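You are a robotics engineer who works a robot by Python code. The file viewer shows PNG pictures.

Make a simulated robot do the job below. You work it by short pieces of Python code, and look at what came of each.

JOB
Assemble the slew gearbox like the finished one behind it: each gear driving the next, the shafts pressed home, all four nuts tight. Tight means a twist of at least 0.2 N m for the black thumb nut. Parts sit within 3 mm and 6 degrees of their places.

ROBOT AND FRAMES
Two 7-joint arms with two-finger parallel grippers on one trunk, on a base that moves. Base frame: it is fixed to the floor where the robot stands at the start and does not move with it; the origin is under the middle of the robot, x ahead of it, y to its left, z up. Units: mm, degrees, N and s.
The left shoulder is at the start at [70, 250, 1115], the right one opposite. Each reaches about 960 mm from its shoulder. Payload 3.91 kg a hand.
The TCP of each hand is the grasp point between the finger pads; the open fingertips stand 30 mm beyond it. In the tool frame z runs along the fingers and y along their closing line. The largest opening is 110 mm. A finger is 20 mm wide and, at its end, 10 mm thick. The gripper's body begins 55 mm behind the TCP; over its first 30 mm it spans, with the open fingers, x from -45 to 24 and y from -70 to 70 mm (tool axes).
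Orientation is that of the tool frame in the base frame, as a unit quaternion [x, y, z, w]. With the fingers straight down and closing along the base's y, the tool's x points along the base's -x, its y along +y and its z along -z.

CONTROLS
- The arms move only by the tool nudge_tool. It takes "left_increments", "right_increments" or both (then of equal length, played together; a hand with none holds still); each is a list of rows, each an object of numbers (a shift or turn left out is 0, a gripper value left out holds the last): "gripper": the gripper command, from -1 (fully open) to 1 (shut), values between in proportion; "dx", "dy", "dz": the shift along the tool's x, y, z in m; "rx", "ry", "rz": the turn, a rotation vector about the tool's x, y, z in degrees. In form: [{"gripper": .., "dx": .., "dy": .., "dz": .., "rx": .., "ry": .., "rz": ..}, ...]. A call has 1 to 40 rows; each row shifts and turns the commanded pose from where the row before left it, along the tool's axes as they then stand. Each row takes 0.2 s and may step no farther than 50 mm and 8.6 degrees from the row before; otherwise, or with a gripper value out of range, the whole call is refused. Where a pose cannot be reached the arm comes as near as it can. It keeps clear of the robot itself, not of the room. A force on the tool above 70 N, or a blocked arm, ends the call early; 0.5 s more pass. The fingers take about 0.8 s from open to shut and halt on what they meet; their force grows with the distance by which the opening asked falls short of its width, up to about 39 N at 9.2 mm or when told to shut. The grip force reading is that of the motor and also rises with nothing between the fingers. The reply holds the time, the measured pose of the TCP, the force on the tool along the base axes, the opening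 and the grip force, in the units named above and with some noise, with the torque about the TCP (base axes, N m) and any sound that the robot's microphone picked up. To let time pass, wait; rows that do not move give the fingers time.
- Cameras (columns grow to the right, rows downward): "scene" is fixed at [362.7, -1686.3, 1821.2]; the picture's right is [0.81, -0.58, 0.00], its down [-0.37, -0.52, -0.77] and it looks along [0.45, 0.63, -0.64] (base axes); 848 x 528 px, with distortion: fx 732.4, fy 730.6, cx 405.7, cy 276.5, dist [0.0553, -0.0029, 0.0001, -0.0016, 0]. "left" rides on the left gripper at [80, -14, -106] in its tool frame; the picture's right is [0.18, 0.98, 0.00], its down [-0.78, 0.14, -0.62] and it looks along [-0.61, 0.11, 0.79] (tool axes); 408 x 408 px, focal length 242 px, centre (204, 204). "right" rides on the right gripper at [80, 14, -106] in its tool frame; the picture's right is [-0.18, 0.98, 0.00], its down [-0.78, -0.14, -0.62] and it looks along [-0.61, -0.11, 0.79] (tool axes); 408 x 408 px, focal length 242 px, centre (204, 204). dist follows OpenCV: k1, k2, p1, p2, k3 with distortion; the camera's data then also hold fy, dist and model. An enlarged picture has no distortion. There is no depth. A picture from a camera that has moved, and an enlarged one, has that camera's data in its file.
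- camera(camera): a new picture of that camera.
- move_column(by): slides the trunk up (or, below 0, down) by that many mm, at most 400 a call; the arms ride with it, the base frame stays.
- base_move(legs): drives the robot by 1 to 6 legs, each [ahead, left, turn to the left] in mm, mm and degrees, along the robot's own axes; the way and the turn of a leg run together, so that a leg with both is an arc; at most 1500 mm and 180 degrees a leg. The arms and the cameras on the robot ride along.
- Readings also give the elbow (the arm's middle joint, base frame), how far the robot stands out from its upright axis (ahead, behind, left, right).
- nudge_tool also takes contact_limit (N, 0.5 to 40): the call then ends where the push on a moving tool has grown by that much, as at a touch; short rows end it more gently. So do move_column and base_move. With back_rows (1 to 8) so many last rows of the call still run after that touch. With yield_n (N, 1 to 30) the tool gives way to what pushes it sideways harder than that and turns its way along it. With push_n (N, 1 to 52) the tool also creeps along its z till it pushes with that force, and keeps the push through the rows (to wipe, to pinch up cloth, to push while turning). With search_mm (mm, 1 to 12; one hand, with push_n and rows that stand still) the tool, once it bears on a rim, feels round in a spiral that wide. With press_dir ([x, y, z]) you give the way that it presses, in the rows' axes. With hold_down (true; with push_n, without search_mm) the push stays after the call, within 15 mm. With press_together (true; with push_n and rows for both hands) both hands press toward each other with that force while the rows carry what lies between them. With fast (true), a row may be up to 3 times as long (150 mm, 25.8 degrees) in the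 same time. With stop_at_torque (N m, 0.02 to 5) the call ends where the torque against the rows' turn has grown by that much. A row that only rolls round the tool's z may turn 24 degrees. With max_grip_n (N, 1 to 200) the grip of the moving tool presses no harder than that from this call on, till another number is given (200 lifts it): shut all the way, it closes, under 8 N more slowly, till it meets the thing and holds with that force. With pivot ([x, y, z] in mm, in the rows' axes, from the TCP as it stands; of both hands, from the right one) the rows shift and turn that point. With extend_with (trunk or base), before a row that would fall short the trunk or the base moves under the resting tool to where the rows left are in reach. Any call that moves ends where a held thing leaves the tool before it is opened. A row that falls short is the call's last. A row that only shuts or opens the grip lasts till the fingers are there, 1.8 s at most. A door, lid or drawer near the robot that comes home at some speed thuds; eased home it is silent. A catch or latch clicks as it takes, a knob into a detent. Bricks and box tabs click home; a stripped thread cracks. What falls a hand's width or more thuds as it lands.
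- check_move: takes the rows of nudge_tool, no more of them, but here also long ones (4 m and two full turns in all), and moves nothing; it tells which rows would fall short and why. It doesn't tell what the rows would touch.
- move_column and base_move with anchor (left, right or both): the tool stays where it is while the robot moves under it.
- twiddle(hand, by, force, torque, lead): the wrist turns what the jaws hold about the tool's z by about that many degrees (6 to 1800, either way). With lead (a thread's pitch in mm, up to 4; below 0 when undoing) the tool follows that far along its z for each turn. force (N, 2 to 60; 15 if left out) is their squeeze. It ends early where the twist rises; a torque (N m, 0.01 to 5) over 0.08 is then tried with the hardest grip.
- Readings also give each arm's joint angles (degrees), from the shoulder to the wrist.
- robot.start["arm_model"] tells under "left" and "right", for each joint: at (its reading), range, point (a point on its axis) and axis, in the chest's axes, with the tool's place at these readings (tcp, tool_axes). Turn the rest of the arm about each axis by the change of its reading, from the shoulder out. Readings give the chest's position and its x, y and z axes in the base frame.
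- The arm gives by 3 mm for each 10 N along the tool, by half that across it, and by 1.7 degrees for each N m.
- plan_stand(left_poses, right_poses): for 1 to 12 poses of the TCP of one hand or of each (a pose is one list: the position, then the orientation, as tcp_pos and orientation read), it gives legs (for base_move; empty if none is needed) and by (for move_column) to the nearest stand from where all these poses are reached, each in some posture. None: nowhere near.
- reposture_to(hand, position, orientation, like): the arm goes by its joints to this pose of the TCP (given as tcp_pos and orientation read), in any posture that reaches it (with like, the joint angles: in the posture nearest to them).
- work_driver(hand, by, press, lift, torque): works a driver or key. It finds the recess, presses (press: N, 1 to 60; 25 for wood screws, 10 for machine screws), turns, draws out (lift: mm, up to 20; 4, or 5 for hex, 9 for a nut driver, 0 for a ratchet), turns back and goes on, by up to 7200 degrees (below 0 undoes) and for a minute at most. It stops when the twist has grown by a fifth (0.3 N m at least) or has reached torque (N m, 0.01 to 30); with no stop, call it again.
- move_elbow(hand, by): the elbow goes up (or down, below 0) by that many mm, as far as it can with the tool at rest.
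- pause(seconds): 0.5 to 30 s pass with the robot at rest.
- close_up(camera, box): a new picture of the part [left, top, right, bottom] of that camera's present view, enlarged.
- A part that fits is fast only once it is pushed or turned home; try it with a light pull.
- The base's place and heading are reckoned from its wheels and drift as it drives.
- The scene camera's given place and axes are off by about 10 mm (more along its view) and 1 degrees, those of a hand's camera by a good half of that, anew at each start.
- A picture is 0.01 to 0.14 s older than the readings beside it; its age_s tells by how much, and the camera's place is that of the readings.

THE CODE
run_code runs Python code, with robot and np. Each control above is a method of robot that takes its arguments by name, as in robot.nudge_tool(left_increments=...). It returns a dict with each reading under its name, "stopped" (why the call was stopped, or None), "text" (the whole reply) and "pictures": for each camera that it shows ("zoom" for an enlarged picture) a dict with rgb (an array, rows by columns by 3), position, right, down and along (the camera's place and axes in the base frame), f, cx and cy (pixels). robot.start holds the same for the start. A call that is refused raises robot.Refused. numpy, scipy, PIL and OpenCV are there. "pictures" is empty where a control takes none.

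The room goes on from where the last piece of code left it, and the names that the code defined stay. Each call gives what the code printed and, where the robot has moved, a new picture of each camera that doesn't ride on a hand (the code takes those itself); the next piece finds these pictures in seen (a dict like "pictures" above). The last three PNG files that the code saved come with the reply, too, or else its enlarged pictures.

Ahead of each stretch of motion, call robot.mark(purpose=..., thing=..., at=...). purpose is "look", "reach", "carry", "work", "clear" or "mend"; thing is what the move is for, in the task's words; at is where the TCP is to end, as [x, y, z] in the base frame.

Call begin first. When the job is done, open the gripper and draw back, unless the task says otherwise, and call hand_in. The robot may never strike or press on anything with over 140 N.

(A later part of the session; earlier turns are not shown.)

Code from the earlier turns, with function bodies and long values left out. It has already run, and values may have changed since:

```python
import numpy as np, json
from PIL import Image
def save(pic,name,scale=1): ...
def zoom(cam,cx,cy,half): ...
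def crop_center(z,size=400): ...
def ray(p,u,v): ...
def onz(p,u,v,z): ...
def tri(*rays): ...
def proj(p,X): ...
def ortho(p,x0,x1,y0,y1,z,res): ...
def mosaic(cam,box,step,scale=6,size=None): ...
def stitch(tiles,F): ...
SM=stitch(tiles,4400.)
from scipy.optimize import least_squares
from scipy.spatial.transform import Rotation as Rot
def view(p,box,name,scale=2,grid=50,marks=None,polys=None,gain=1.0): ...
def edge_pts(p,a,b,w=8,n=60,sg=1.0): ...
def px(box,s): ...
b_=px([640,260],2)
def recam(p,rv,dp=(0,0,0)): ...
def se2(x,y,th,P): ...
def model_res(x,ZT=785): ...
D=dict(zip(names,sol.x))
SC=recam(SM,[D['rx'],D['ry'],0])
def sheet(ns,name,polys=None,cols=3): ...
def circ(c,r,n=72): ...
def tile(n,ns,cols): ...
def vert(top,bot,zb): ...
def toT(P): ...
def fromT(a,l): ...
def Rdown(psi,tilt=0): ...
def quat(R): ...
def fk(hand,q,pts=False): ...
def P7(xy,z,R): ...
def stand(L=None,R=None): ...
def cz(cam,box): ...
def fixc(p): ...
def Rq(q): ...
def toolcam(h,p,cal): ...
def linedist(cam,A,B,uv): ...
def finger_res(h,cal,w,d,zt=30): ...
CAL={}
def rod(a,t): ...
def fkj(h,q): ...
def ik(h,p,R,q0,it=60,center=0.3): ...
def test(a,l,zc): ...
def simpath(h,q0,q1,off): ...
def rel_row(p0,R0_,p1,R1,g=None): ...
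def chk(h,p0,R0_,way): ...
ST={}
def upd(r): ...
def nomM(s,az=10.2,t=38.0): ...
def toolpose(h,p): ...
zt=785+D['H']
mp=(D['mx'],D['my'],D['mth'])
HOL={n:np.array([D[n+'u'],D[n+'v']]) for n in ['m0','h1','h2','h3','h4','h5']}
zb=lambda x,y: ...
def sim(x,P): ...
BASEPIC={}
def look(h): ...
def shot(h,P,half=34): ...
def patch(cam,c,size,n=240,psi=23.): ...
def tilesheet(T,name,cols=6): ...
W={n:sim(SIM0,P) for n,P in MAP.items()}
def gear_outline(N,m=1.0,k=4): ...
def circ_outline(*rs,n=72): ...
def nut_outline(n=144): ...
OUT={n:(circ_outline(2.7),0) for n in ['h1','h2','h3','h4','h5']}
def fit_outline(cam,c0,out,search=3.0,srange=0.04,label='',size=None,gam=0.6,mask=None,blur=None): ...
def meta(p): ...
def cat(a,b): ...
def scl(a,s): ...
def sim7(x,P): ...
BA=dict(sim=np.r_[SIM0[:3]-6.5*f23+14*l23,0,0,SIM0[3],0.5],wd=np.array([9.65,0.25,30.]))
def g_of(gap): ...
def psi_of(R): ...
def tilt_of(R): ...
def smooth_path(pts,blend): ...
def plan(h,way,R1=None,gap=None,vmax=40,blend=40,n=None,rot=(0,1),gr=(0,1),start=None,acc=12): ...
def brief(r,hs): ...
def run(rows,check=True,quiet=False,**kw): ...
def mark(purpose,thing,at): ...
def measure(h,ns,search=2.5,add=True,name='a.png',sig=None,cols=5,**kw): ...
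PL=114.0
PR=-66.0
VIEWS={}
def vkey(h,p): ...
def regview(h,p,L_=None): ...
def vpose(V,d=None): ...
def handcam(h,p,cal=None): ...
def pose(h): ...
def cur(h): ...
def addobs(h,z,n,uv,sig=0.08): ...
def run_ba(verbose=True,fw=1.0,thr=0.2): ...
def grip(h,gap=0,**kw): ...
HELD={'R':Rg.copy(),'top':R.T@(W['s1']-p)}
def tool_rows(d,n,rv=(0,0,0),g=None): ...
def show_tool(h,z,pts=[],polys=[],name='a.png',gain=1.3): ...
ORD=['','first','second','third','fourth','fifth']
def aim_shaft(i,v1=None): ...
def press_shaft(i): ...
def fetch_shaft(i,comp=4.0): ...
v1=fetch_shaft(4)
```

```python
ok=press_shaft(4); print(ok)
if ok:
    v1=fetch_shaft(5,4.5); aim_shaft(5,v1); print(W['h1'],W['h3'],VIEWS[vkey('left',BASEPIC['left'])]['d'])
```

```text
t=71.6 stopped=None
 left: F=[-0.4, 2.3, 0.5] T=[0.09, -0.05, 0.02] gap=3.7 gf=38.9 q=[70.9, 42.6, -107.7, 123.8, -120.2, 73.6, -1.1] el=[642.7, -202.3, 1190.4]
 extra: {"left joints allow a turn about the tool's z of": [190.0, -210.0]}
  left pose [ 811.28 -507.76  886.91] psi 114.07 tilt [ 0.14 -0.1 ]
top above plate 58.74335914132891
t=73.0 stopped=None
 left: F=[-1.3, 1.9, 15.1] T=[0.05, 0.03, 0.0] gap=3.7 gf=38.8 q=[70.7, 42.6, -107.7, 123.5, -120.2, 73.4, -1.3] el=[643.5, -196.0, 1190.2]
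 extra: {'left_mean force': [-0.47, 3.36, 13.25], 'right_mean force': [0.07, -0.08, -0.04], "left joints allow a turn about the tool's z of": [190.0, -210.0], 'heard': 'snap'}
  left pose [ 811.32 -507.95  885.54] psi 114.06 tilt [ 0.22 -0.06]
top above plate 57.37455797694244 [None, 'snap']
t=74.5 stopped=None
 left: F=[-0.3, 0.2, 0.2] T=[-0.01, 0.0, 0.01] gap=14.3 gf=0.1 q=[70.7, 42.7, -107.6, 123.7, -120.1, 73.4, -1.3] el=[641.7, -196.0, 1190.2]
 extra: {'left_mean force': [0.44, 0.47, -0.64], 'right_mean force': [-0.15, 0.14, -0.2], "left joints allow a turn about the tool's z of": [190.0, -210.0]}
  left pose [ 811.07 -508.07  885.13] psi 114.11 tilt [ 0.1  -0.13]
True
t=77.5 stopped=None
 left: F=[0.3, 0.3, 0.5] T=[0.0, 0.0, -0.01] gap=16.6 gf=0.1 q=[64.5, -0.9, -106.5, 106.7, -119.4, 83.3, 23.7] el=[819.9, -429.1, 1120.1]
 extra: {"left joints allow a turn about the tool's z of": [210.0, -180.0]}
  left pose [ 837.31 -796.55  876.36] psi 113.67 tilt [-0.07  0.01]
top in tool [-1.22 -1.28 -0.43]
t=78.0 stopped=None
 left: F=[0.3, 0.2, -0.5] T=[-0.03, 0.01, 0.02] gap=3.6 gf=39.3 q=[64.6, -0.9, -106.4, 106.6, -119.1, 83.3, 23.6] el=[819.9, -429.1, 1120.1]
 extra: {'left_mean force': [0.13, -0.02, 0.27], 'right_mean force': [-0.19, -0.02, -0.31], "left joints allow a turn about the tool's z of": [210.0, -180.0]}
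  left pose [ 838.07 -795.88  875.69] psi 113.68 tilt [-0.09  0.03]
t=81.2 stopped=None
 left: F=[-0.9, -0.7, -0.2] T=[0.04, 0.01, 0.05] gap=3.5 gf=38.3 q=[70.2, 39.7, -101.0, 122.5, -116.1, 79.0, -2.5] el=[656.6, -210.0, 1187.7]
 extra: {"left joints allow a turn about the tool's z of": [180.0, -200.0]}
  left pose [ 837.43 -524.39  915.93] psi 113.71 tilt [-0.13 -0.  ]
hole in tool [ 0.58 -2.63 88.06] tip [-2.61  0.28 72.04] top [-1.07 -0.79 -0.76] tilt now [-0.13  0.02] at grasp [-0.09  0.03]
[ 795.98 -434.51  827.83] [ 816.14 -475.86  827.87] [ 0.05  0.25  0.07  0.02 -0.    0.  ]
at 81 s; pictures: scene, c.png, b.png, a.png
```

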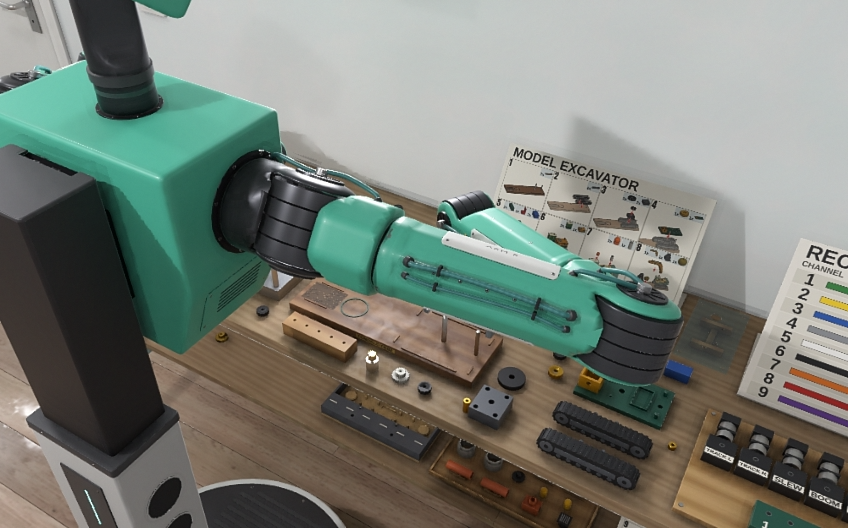

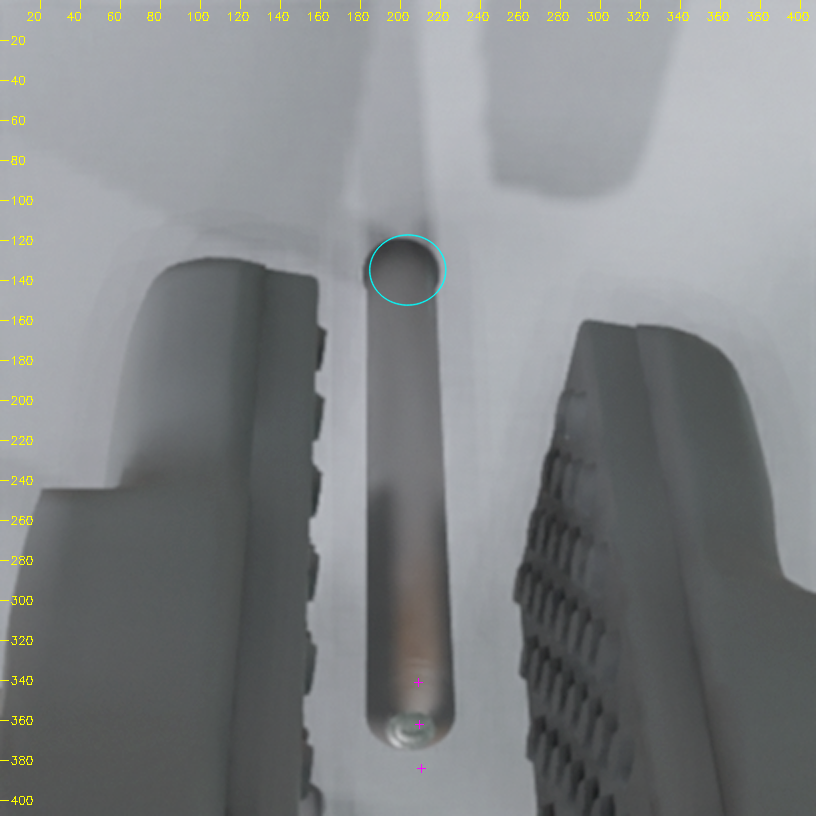

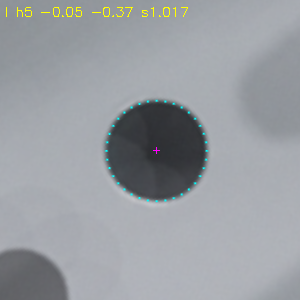

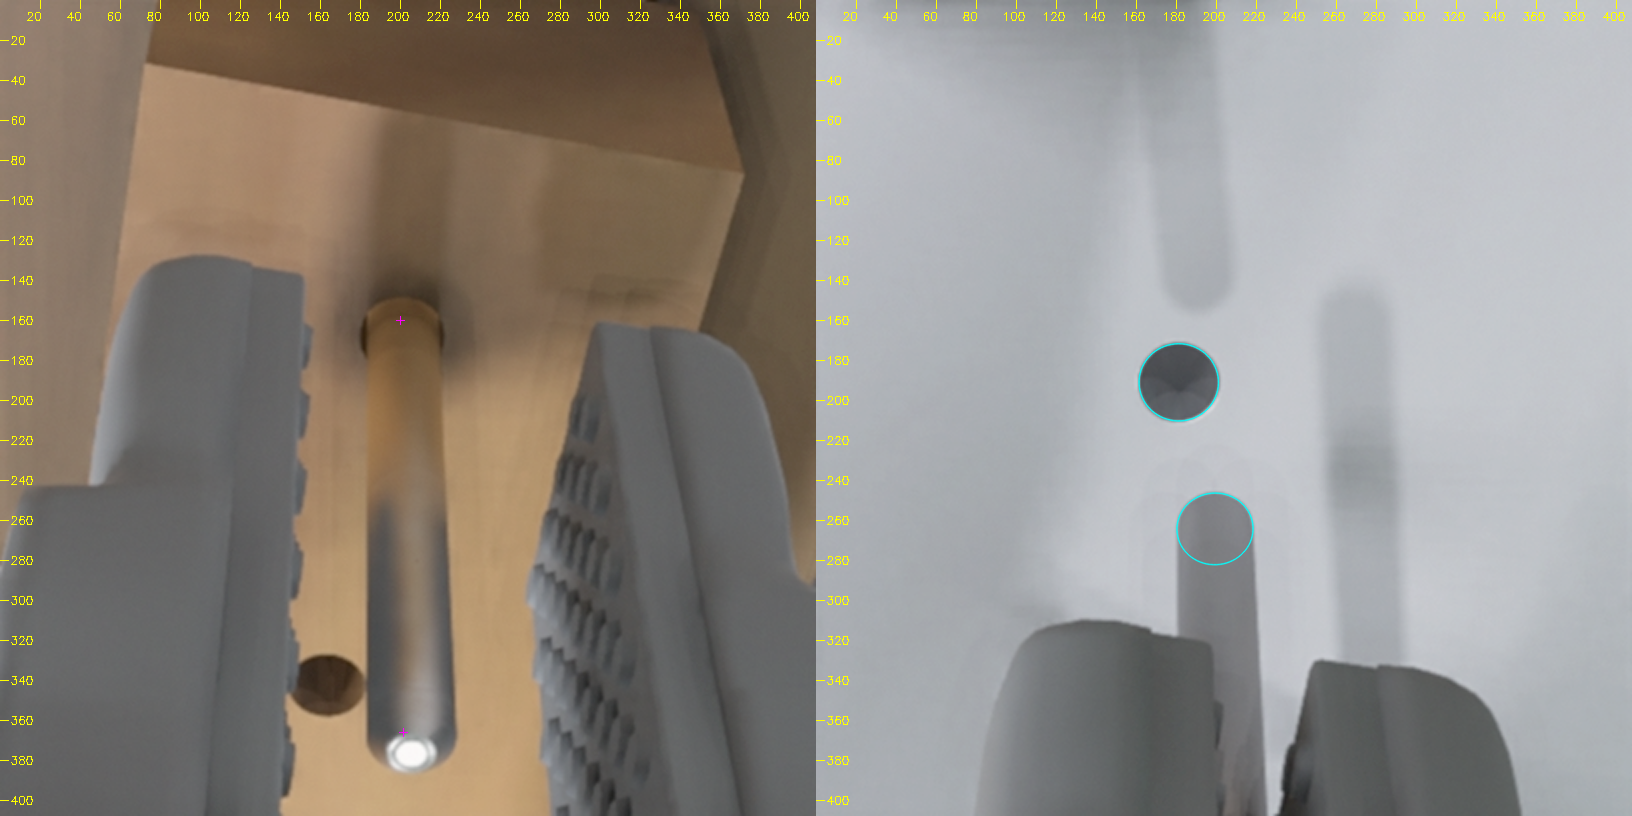

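```python
HELD['top'][0]=-2.0
print(press_shaft(5))
```

```text
t=83.1 stopped=None
 left: F=[-1.9, -1.2, 0.0] T=[-0.04, 0.07, 0.03] gap=3.5 gf=39.2 q=[67.6, 38.5, -102.2, 119.2, -118.7, 76.8, -3.4] el=[663.0, -216.1, 1167.8]
 extra: {"left joints allow a turn about the tool's z of": [180.0, -210.0]}
  left pose [ 841.73 -524.1   885.92] psi 113.72 tilt [-0.15  0.  ]
top above plate 58.747252524798014
t=84.5 stopped=None
 left: F=[-2.8, 0.5, 13.8] T=[0.12, 0.11, 0.01] gap=3.5 gf=38.9 q=[67.5, 38.4, -102.2, 118.9, -118.8, 76.9, -3.4] el=[661.5, -214.5, 1167.3]
 extra: {'left_mean force': [-2.91, -0.03, 13.38], 'right_mean force': [-0.22, 0.04, 0.05], "left joints allow a turn about the tool's z of": [180.0, -210.0], 'heard': 'snap'}
  left pose [ 840.85 -526.05  884.14] psi 113.64 tilt [-0.14  0.17]
top above plate 56.96801514330913 [None, 'snap']
t=85.9 stopped=None
 left: F=[-0.1, 0.1, 0.4] T=[0.02, 0.04, -0.03] gap=14.3 gf=0.1 q=[67.5, 38.4, -102.2, 119.2, -118.9, 77.0, -3.3] el=[660.0, -216.9, 1173.8]
 extra: {'left_mean force': [-0.27, -0.22, -0.56], 'right_mean force': [0.16, -0.6, 0.34], "left joints allow a turn about the tool's z of": [180.0, -210.0]}
  left pose [ 841.03 -525.83  884.63] psi 113.66 tilt [-0.18  0.09]
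True
at 86 s; pictures: scene, c.png
```

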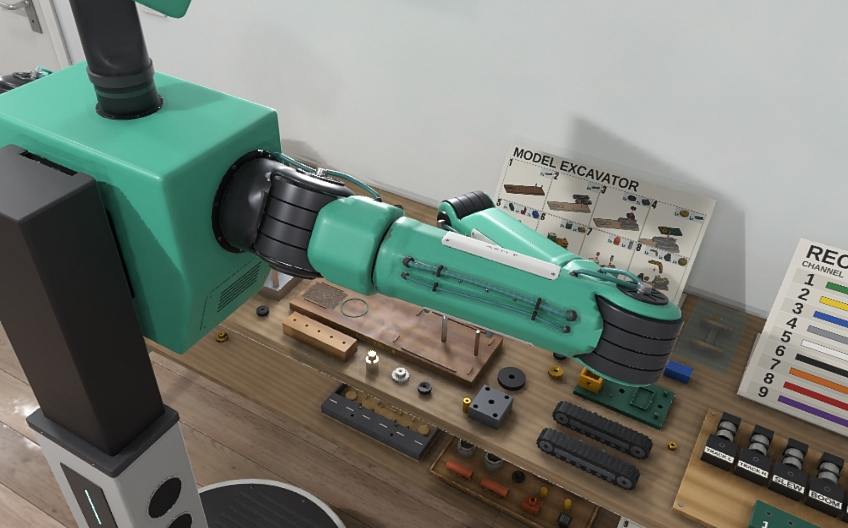

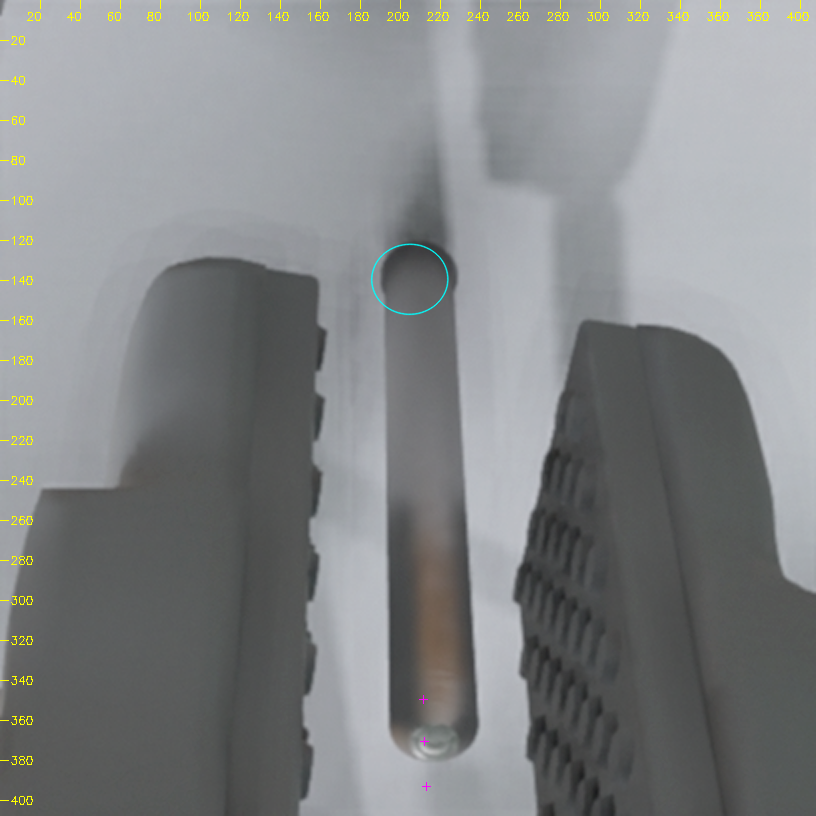

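```python
def M2W(P): return sim7(BA['sim'],P)
for su,sv in ((-1,-1),(-1,1),(1,1),(1,-1)):
    P=M2W(se2(*mp,(su*D['pl'],sv*D['pw'],zt+D['hn']))[0]); print('model nut',P,toT(P))
for n in ['sp_a','green','red','sp_b','sp_c','sp_d','yel','blue','n1','n2','n3','n4','motor','white','m0','h1','h2','h3','h4','h5','stFL','stBL','stBR','stFR']: print(n,W[n],toT(W[n]))
print(toT(ST['robot x, y, heading']),CAL,BA['sim'])
```

```text
model nut [797.05 -69.75 893.27] [ 706.43 -375.64]
model nut [ 834.93 -140.17  893.33] [ 713.79 -455.26]
model nut [ 690.59 -217.82  893.46] [ 550.58 -470.34]
model nut [ 652.7  -147.41  893.4 ] [ 543.22 -390.72]
sp_a [ 924.02 -152.05  816.01] [ 791.16 -501.01]
green [ 782.7  -275.72  816.35] [ 612.75 -559.63]
red [981.79 -78.92 828.21] [ 872.91 -456.26]
sp_b [1157.   -765.17  834.56] [  766.05 -1156.42]
sp_c [  939.2  -1041.93   826.42] [  457.42 -1326.07]
sp_d [ 1175.15 -1305.64   808.14] [  571.58 -1661.02]
yel [1272.22 -605.51  816.14] [  934.49 -1054.47]
blue [1070.19 -747.24  816.12] [  693.15 -1106.  ]
n1 [ 760.04 -601.35  811.83] [ 464.65 -850.51]
n2 [ 905.76 -962.23  812.67] [  457.78 -1239.65]
n3 [1200.82 -454.55  812.46] [ 927.76 -887.61]
n4 [ 1170.9  -1042.99   813.45] [  670.29 -1417.58]
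motor [ 859.61 -857.96  838.16] [  456.05 -1125.64]
white [ 889.58 -908.77  816.04] [  463.78 -1184.12]
m0 [ 777.22 -421.16  827.82] [ 550.87 -691.37]
h1 [ 795.98 -434.51  827.83] [ 562.93 -710.98]
h2 [ 791.1  -461.13  827.87] [ 548.03 -733.58]
h3 [ 816.14 -475.86  827.87] [ 565.33 -756.92]
h4 [ 810.61 -506.41  827.9 ] [ 548.3  -782.88]
h5 [ 839.94 -523.59  827.93] [ 568.58 -810.16]
stFL [ 741.54 -420.37  889.85] [ 518.34 -676.7 ]
stBL [ 814.22 -387.02  889.79] [ 598.27 -674.4 ]
stBR [ 882.57 -535.99  889.92] [ 602.98 -838.23]
stFR [ 809.89 -569.25  890.03] [ 523.09 -840.45]
[ 157.4  -941.33] {'left': array([-4.1 , -1.89, -1.1 ,  0.09,  0.26,  0.48]), 'right': array([ 5.44, -0.09, -7.91,  0.27, -0.12, -0.34])} [-26.5   -6.02  14.24  -0.06   0.02   0.03  -1.21]
at 86 s; pictures: none, as the robot has not moved
```

```python
ZTAB=799.3
pl_,Rl=pose('left'); pr_,Rr_=pose('right')
mark('reach','motor with its pinion',W['motor']+[0,0,18])
rl=plan('left',[[pl_[0],pl_[1],965],[W['sp_a'][0],W['sp_a'][1],965],W['sp_a']+[0,0,85]],Rdown(143),gap=26,blend=[30,50],rot=(0.15,1),gr=(0.2,0.8))
rr=plan('right',[W['motor']+[0,0,110],W['motor']+[0,0,52]],Rdown(PR),gap=32,blend=50,n=len(rl),rot=(0,0.9))
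print(len(rl),len(rr))
r=run({'left':rl,'right':rr})
M=measure('right',['motor'],name='b.png'); M2=measure('left',['sp_a'],name='c.png')
run_ba()
Image.fromarray(np.hstack([view(BASEPIC['left'],[0,0,408,408],None,2),view(BASEPIC['right'],[0,0,408,408],None,2)])).save('a.png')
```

```text
15 18
t=91.0 stopped=None
 left: F=[0.4, 0.4, -0.5] T=[0.0, 0.0, -0.04] gap=25.9 gf=0.1 q=[71.5, 54.0, -93.4, 76.6, -96.7, 69.5, -35.9] el=[574.5, -165.6, 1217.8]
 right: F=[-0.4, -0.3, -0.9] T=[-0.02, -0.03, 0.0] gap=31.7 gf=0.1 q=[37.2, 51.5, -79.8, 136.8, -135.3, 90.9, -9.2] el=[938.7, -1220.0, 1093.8]
 extra: {"left joints allow a turn about the tool's z of": [130.0, -210.0], "right joints allow a turn about the tool's z of": [210.0, -200.0]}
  left pose [ 923.98 -152.35  894.46] psi 143.03 tilt [ 0.05 -0.09]
  right pose [ 860.54 -857.57  891.22] psi -65.97 tilt [-0.02 -0.02]
cost 39.1 n 147
L [-3.92 -1.79 -1.44  0.1   0.22  0.51] [0.3  0.17 0.53 0.07 0.06 0.05]
R [ 5.59 -0.09 -8.27  0.3  -0.11 -0.35] [0.36 0.31 0.56 0.1  0.1  0.07]
wd [ 9.76  0.62 30.  ] sim [-26.32  -6.3   14.56  -0.08   0.03  -0.04  -1.22] table z 799.56 last view d [-0.17  0.07  0.08  0.    0.01  0.  ]
at 91 s; pictures: scene, b.png, c.png, a.png
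```

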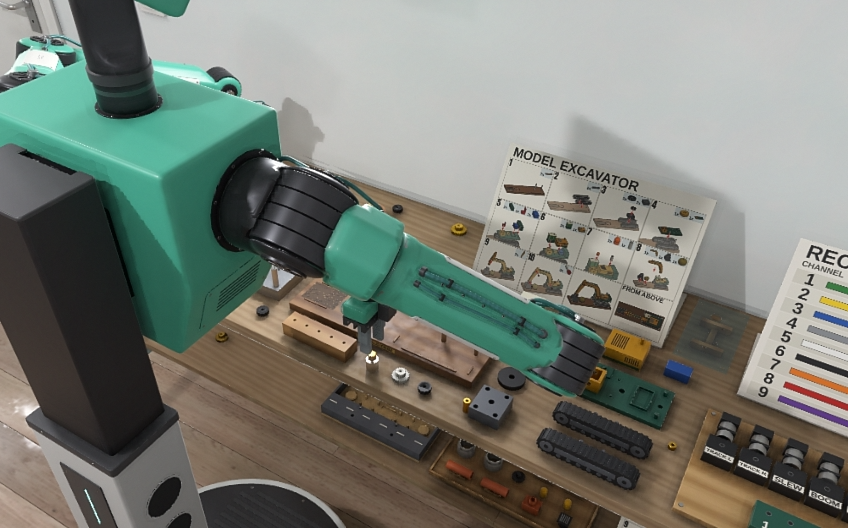

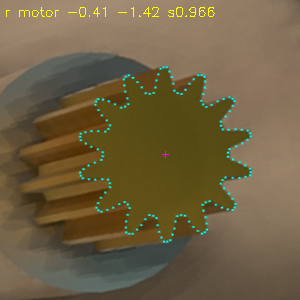

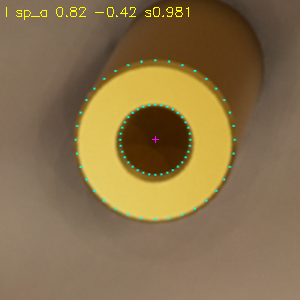

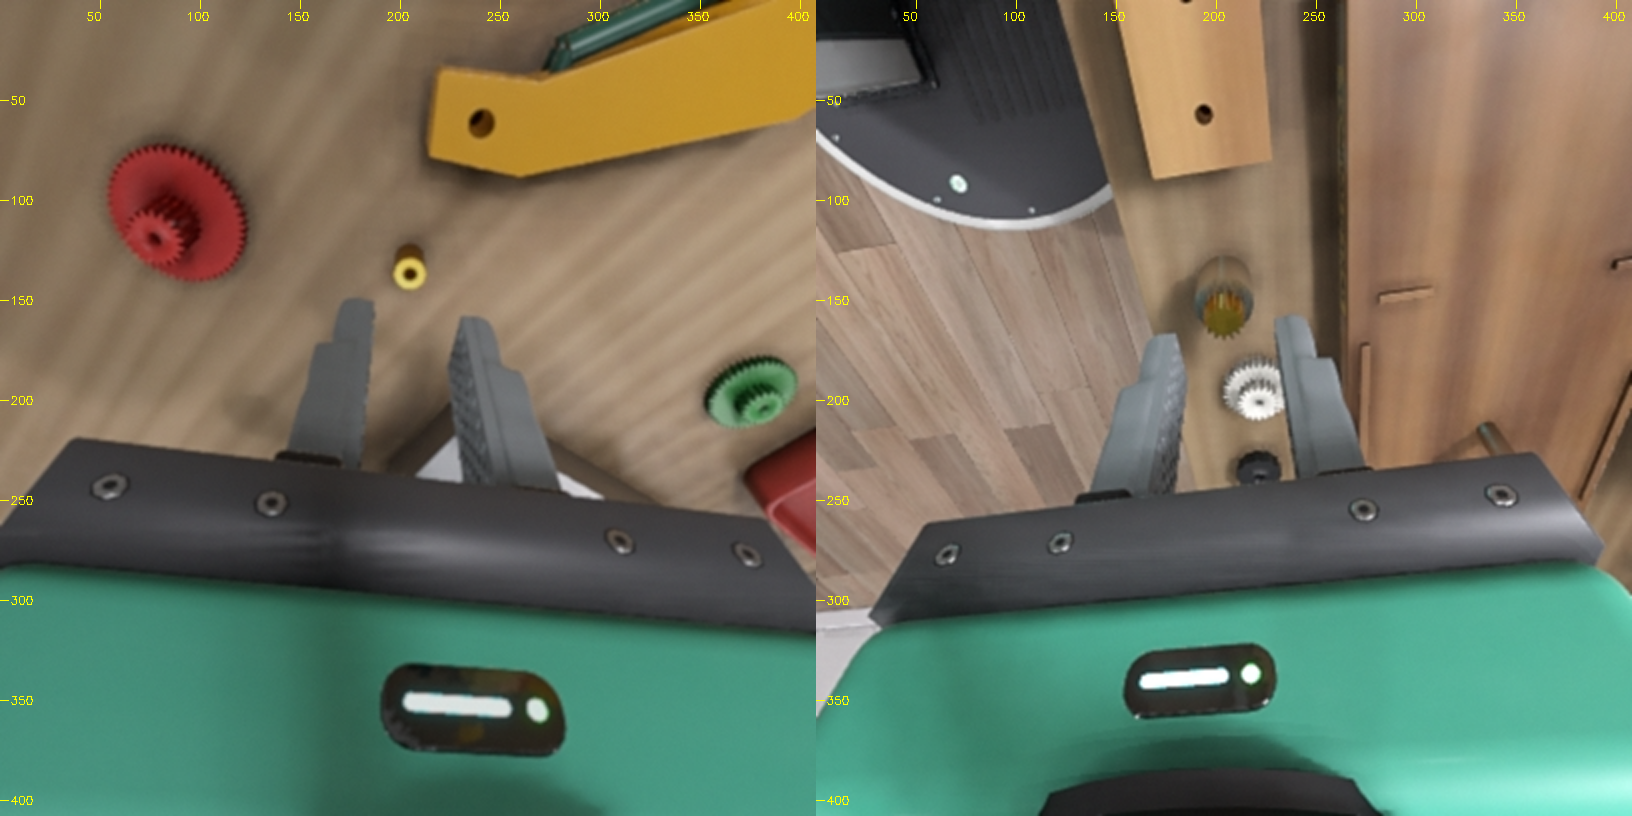

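```python
M2=measure('left',['red','green'],name='c.png'); M3=measure('right',['white','n2'],name='b.png')
run_ba()
print('motor',W['motor'],M['motor']['phase'],'white',W['white'],M3['white']['phase'])
# model heights from the scene mosaic
def mh(n,uv):
    s=least_squares(lambda h:proj(SC,se2(*mp,(*HOL[n],zt+h[0]))[0])-b_(*uv),[20]); return round(s.x[0]*0.988,1),s.fun
print('model motor top',mh('m0',(755,375)),'white',mh('h1',(727,418)),'yel',mh('h2',(584,414)),'green',mh('h3',(562,458)))
def mcirc(n,h,r): return proj(SC,circ(se2(*mp,(*HOL[n],zt+h/0.988))[0],r/0.988))
view(SM,[740,380,1080,640],'a.png',4,grid=20,polys=[mcirc('m0',14,8),mcirc('m0',0,12.5),mcirc('h1',17,10),mcirc('h2',25.5,10),mcirc('h3',34.5,10),mcirc('h4',43.5,10),mcirc('h5',66,10),mcirc('h5',43.5,26)]);
```

```text
cost 40.6 n 155
L [-3.91 -1.79 -1.42  0.09  0.22  0.52] [0.3  0.17 0.53 0.07 0.06 0.05]
R [ 5.64 -0.06 -8.22  0.27 -0.12 -0.34] [0.35 0.31 0.55 0.1  0.1  0.07]
wd [ 9.76  0.62 30.  ] sim [-26.35  -6.28  14.52  -0.08   0.02  -0.03  -1.21] table z 799.52 last view d [-0.17  0.08  0.1  -0.    0.02 -0.03]

motor [ 859.24 -858.69  839.13] 0.687577264368539 white [ 889.2  -909.26  816.78] 8.364031497858639
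model motor top (np.float64(13.8), array([-1.69,  0.37])) white (np.float64(18.3), array([ 0.6 , -0.13])) yel (np.float64(27.5), array([ 1.47, -0.34])) green (np.float64(35.6), array([ 1.38, -0.32]))
at 91 s; pictures: c.png, b.png, a.png
```

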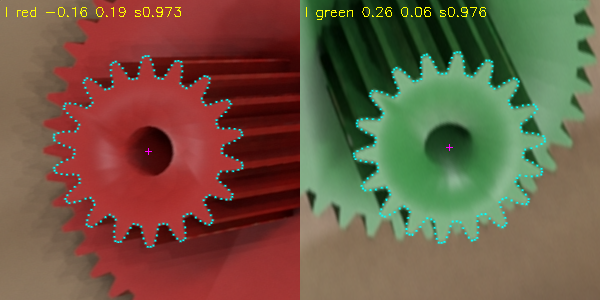

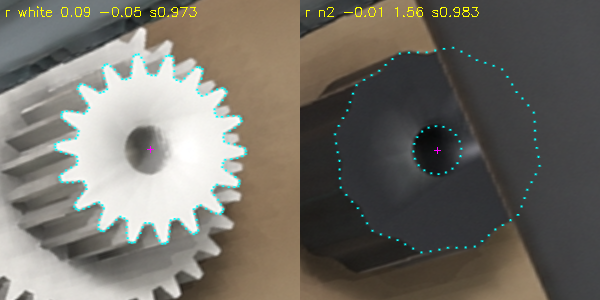

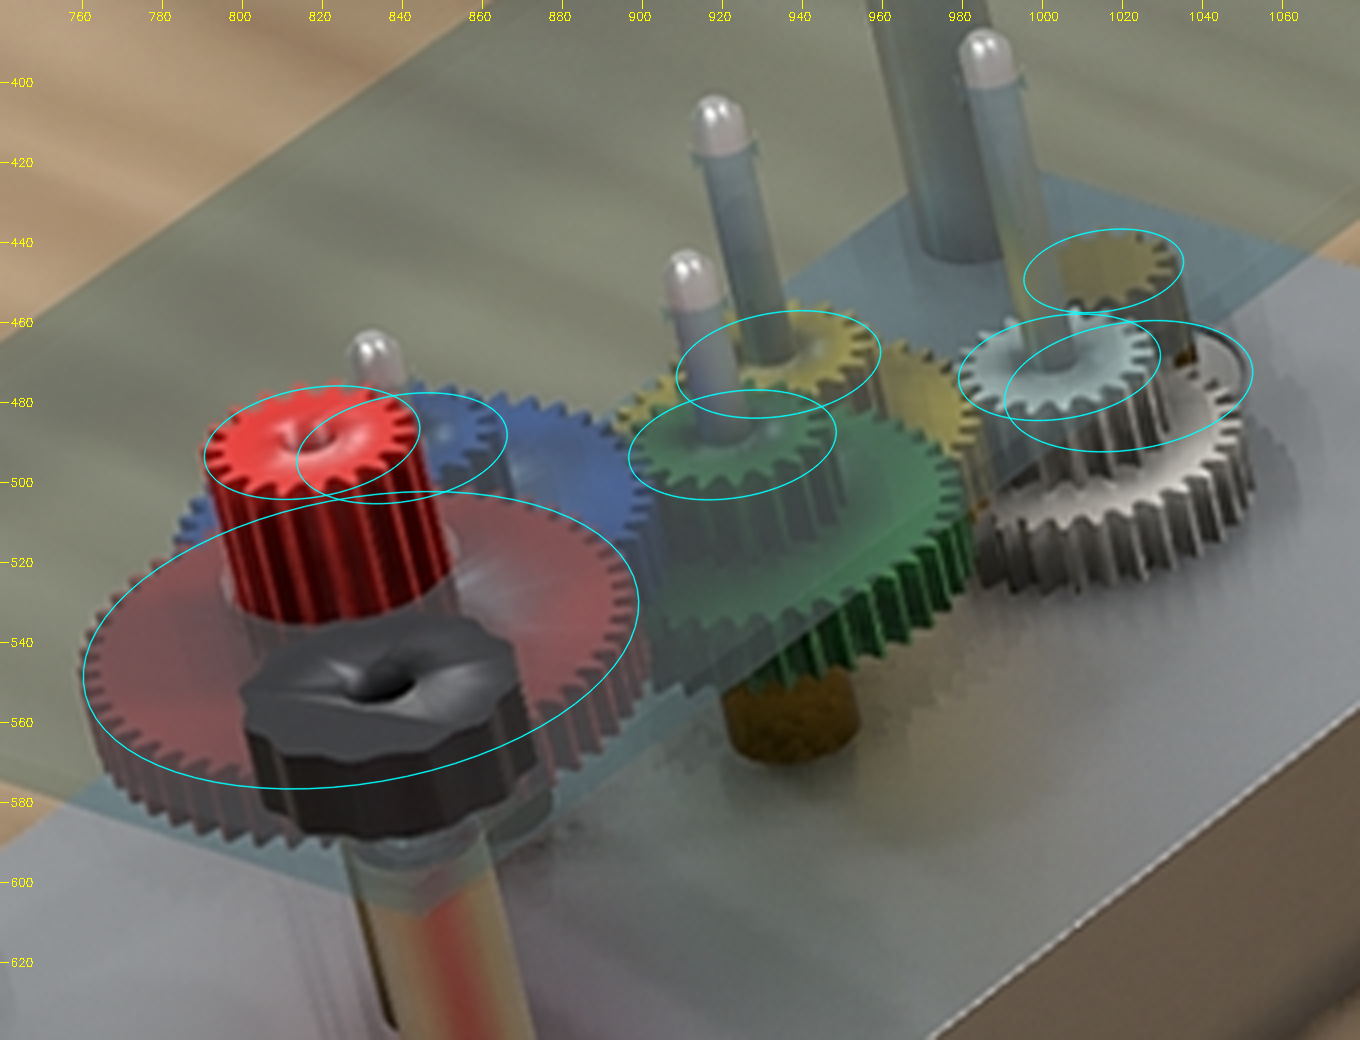

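```python
tg=W['motor']+[0,0,18.5]
r=run({'right':plan('right',[tg],Rdown(-50.7),gap=26,vmax=14,acc=6,rot=(0,.7))})
p,R=cur('right'); print('motor top in tool',R.T@(W['motor']-p))
z=cz('right',[165,130,245,210]); show_tool('right',z,polys=[circ(R.T@(W['motor']-p),8.1),circ(R.T@(W['motor']-p)+[0,0,14],12.2),circ(R.T@(W['motor']-p)+[0,0,38.5],12.2)]);
```

```text
t=92.8 stopped=None
 right: F=[0.7, 0.6, 0.0] T=[-0.01, 0.01, 0.04] gap=26.3 gf=0.1 q=[37.3, 51.2, -84.7, 133.1, -138.7, 86.1, -24.3] el=[938.8, -1219.0, 1087.2]
 extra: {"right joints allow a turn about the tool's z of": [240.0, -180.0]}
  right pose [ 858.73 -858.83  856.11] psi -50.62 tilt [-0.01 -0.15]
motor top in tool [-0.18  0.51 16.99]
at 93 s; pictures: scene, a.png
```

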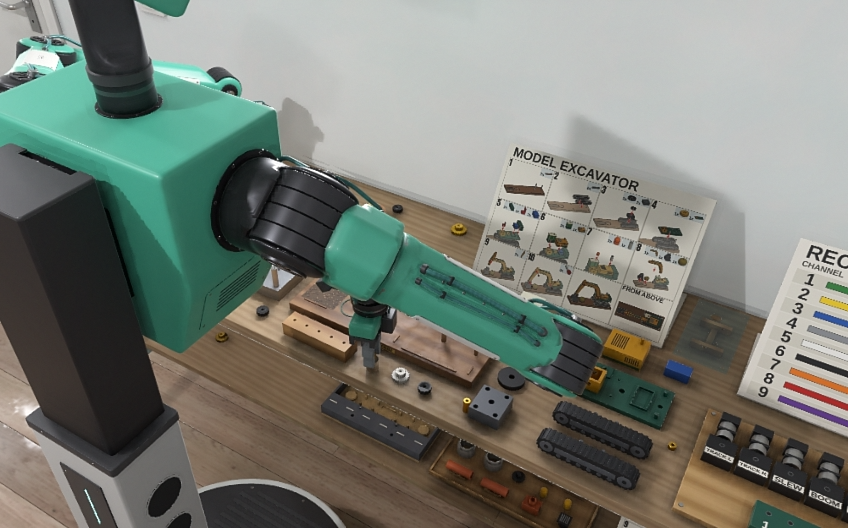

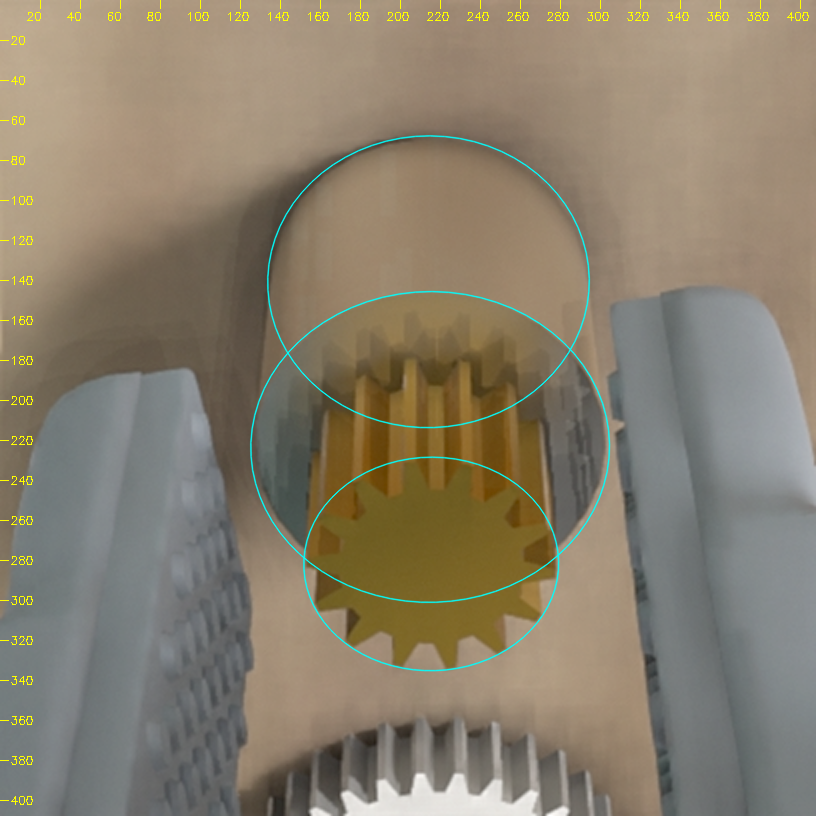

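```python
e=R.T@(W['motor']-p)
r=grip('right'); pg,Rg=cur('right'); HELD.clear(); HELD.update(top=(e+Rg.T@(W['motor']-pg))/2); print(HELD)
Rz=lambda a:Rot.from_euler('z',a,degrees=True).as_matrix()
mark('carry','motor with its pinion',W['m0']+[0,0,31])
tg=W['m0']+[0,0,HELD['top'][2]+38.5+14]
r=run({'right':plan('right',[[pg[0],pg[1],968],[tg[0],tg[1],968],tg],Rz(12.7)@Rg,blend=[60,18])})
p,R=cur('right'); z=cz('right',[160,100,260,200]); ht=R.T@(W['m0']-p); t=HELD['top']
show_tool('right',z,polys=[circ(ht,12.5),circ(t,8.1),circ(t+[0,0,38.5],12.2)]); print(ht)
view(BASEPIC['right'],[0,0,408,408],'b.png',2);
```

```text
t=93.3 stopped=None
 right: F=[0.0, 0.7, 0.3] T=[0.03, 0.03, 0.02] gap=12.3 gf=38.9 q=[37.3, 51.3, -84.6, 133.1, -138.6, 86.1, -24.4] el=[938.8, -1219.0, 1087.2]
 extra: {'left_mean force': [-0.27, -0.34, 0.28], 'right_mean force': [-0.12, -0.14, -0.07], "right joints allow a turn about the tool's z of": [240.0, -180.0]}
  right pose [ 858.96 -858.87  856.63] psi -50.63 tilt [-0.03 -0.17]
{'top': array([-0.1 ,  0.44, 17.24])}
t=98.1 stopped=None
 right: F=[0.2, 0.8, -0.6] T=[0.0, 0.01, -0.01] gap=12.3 gf=38.7 q=[60.4, -15.2, -93.2, 78.0, -119.2, 88.6, -24.6] el=[929.3, -767.3, 1112.1]
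 extra: {"right joints allow a turn about the tool's z of": [110.0, -150.0]}
  right pose [ 777.42 -423.04  899.09] psi -38.13 tilt [-0.    0.15]
[ 0.92  1.22 71.  ]
at 98 s; pictures: scene, a.png, b.png
```

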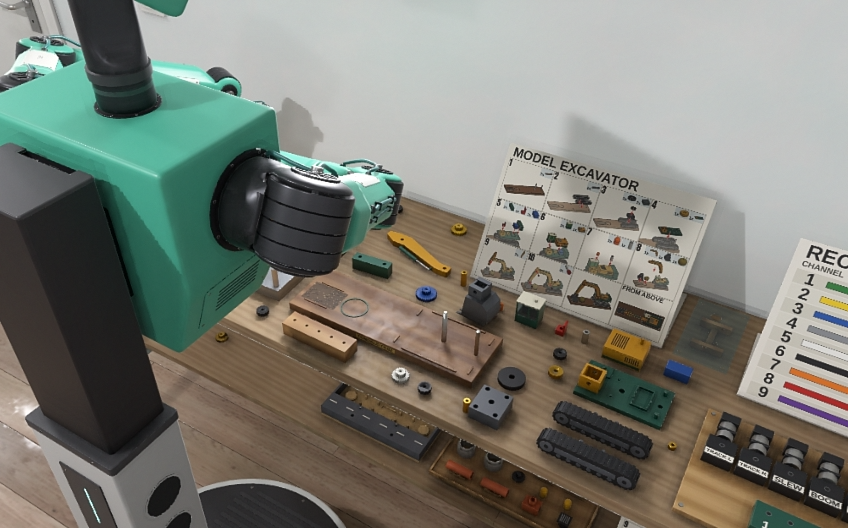

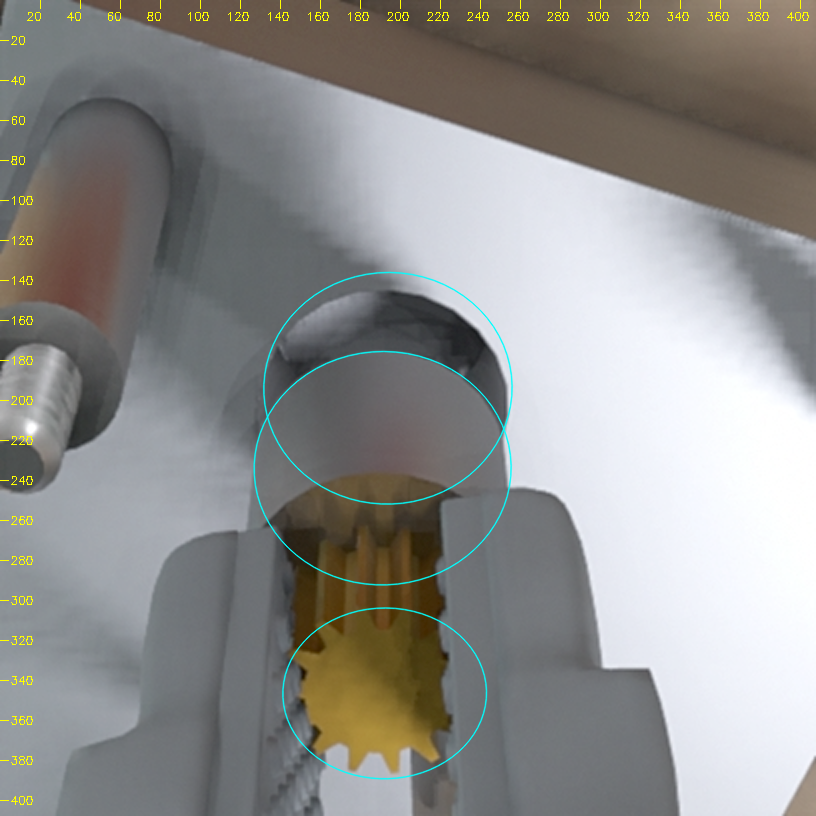

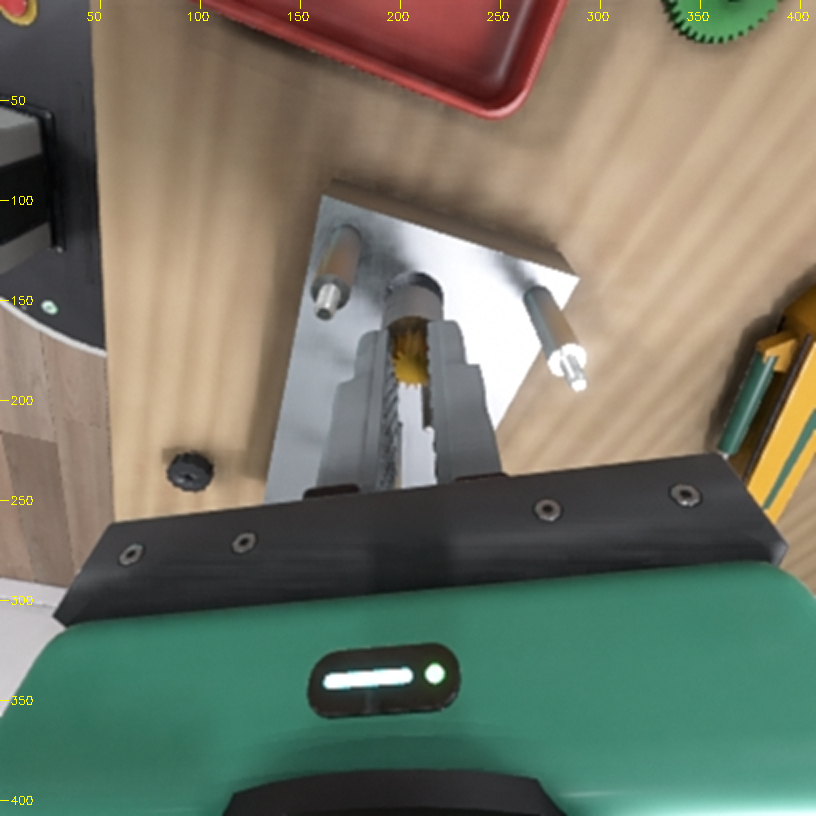

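```python
def dirmask(ang,lim=0.0): 
    u=np.array([np.cos(np.radians(ang)),np.sin(np.radians(ang))]); return lambda Q:((Q@u)/np.linalg.norm(Q,axis=1)>lim)*1.0
for n in ['stFL','stBL','stBR','stFR']: OUT[n]=(circ_outline(2.05),0)
zz=cz('right',[172,110,240,178])
o=fit_outline(handcam('right',zz),W['m0'],(circ_outline(12.5,n=180),0),search=3,mask=dirmask(142,0.25),srange=0.002,label='m0')
M=measure('right',['stFL','stBL','n1'],search=3.5,add=False,name='b.png',srange=0.08)
tc=toolcam('right',zz,CAL['right']); t=HELD['top']
ob=fit_outline(tc,t+[0,0,38],(circ_outline(12.15,n=180),0),search=1.5,mask=dirmask(0,-0.1),srange=0.015,label='bottom')
z3=cz('right',[172,145,240,213]); ot=fit_outline(toolcam('right',z3,CAL['right']),t,(scl(gear_outline(14),1.01),14),search=1.5,mask=lambda Q:(np.abs(Q[:,1]+1)<5)*1.0,label='top')
tilesheet([o['vis'],ob['vis'],ot['vis']]+[m['vis'] for m in M.values()],'a.png',3)
print(o['c']-W['m0'],{n:m['c']-W[n] for n,m in M.items()},ob['c'],ot['c'],R.T@(o['c']-p))
```

```text
[ 0.88 -1.63  0.  ] {'stFL': array([ 0.71, -1.31,  0.  ]), 'stBL': array([ 1.35, -1.23,  0.  ]), 'n1': array([ 0.15, -0.62,  0.  ])} [ 0.41  0.28 55.24] [ 0.35 -0.03 17.24] [-0.77  0.48 71.  ]
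at 98 s; pictures: b.png, a.png
```

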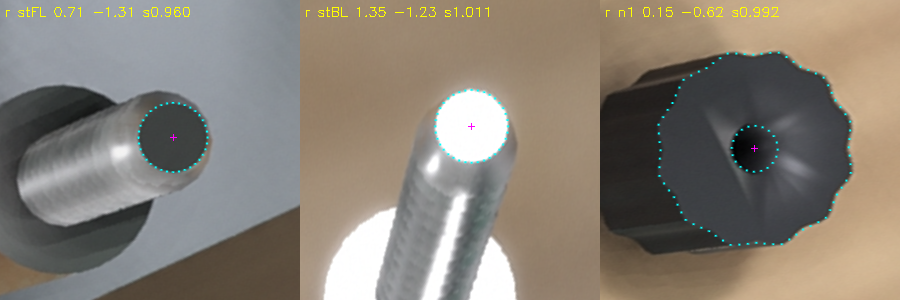

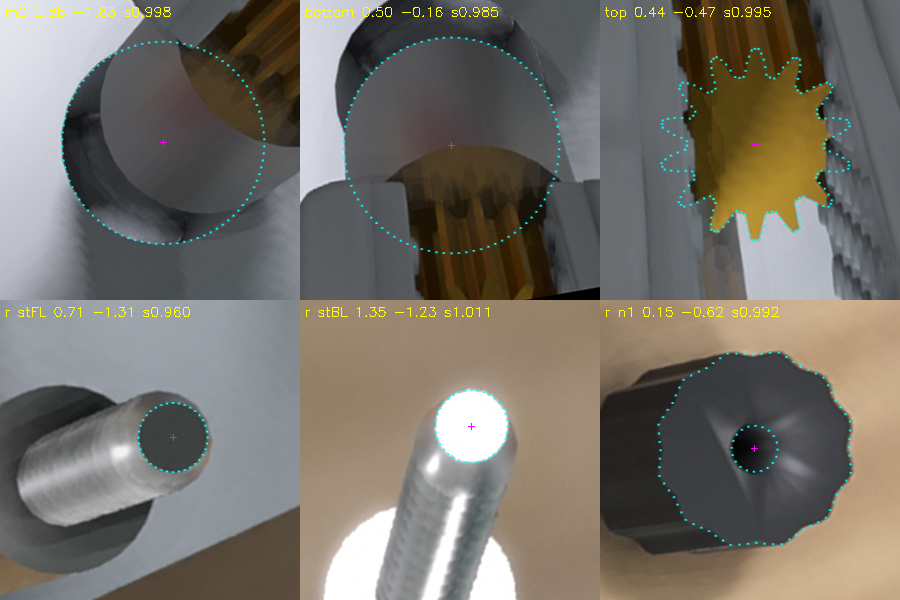

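```python
addobs('right',zz,'m0',o['uv'],0.08)
for n,m in M.items(): addobs('right',m['z'],n,m['uv'],0.08 if n!='n1' else 0.15)
run_ba(); p0,R0_=cur('right'); ht=R0_.T@(W['m0']-p0); print('hole',ht)
hd=np.array([0.4,0.2,55.7]); dn=R0_.T@[0,0,-1.]
mark('work','motor with its pinion',W['m0']+[0,0,31])
d1=ht-hd-dn*4; print(d1)
r=run({'right':tool_rows(d1,2)+tool_rows(dn*27,7)},check=False,contact_limit=7)
p,R=cur('right'); print('motor top above plate',p[2]-W['m0'][2]-17.2)
z=cz('right',[160,115,260,215]); show_tool('right',z,polys=[circ(R.T@(W['m0']-p),12.5)]);
```

```text
cost 45.1 n 165
L [-3.58 -1.78 -1.97  0.08  0.19  0.53] [0.26 0.17 0.48 0.07 0.06 0.05]
R [ 5.98 -0.05 -8.73  0.27 -0.1  -0.35] [0.32 0.24 0.5  0.09 0.08 0.06]
wd [ 9.8   0.83 30.  ] sim [-26.17  -6.5   15.08  -0.06  -0.01  -0.06  -1.25] table z 800.08 last view d [-0.11  0.55 -0.29  0.03  0.    0.04]
l0:red(0.20,-0.01)
hole [-0.02  0.67 69.73]
[-0.41  0.48 10.03]
t=100.4 stopped=None
 right: F=[-0.2, -1.3, -0.1] T=[-0.06, 0.06, 0.02] gap=12.3 gf=39.1 q=[58.1, -15.5, -95.7, 74.2, -120.7, 84.9, -26.3] el=[919.6, -767.9, 1097.7]
 extra: {"right joints allow a turn about the tool's z of": [100.0, -150.0]}
  right pose [ 778.64 -423.01  861.37] psi -38.16 tilt [-0.09  0.06]
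motor top above plate 15.100726978722196
at 100 s; pictures: scene, a.png
```

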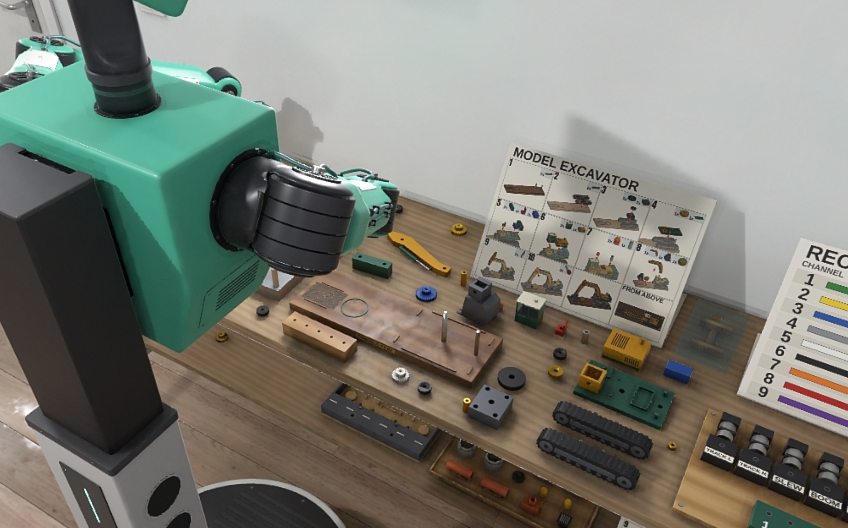

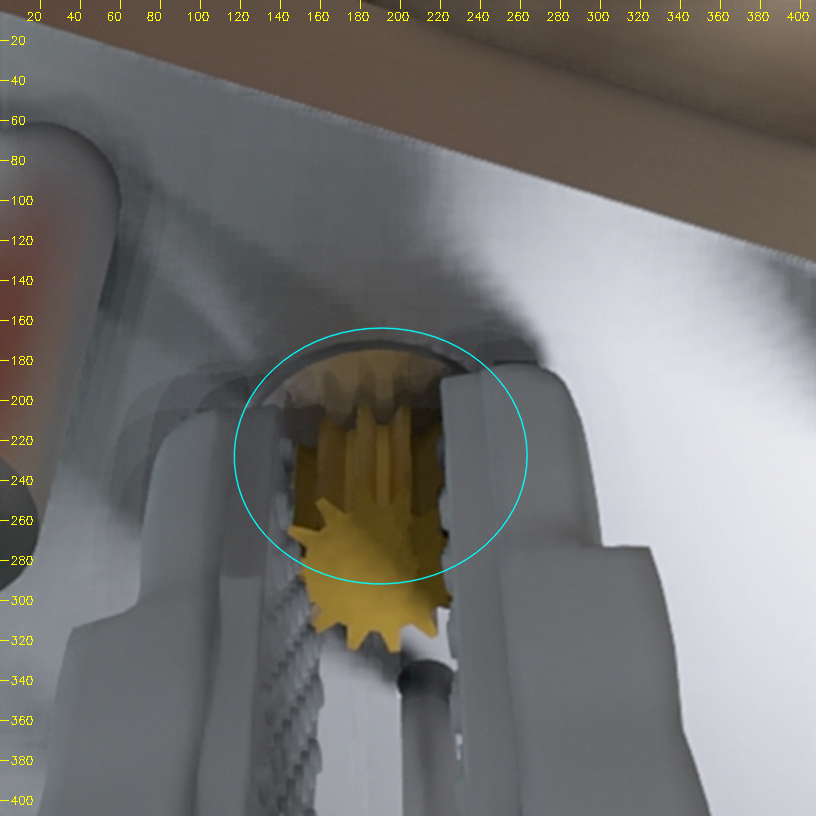

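```python
r=run({'right':tool_rows([0,0,0],6)},check=False,push_n=15)
p,R=cur('right'); print('motor top above plate',p[2]-W['m0'][2]-17.2)
z=cz('right',[160,115,260,215]); show_tool('right',z,polys=[circ(R.T@(W['m0']-p),12.5)]);
```

```text
t=101.7 stopped=None
 right: F=[-1.6, -3.4, 14.6] T=[-0.1, 0.01, 0.0] gap=12.3 gf=38.8 q=[58.0, -15.6, -95.8, 73.7, -120.7, 84.7, -26.5] el=[920.0, -764.7, 1097.5]
 extra: {'left_mean force': [0.0, 0.04, -0.11], 'right_mean force': [-0.48, -2.43, 12.83], "right joints allow a turn about the tool's z of": [100.0, -150.0]}
  right pose [ 778.67 -421.2   859.35] psi -38.11 tilt [-0.04  0.17]
motor top above plate 13.077735045126065
at 102 s; pictures: scene, a.png
```

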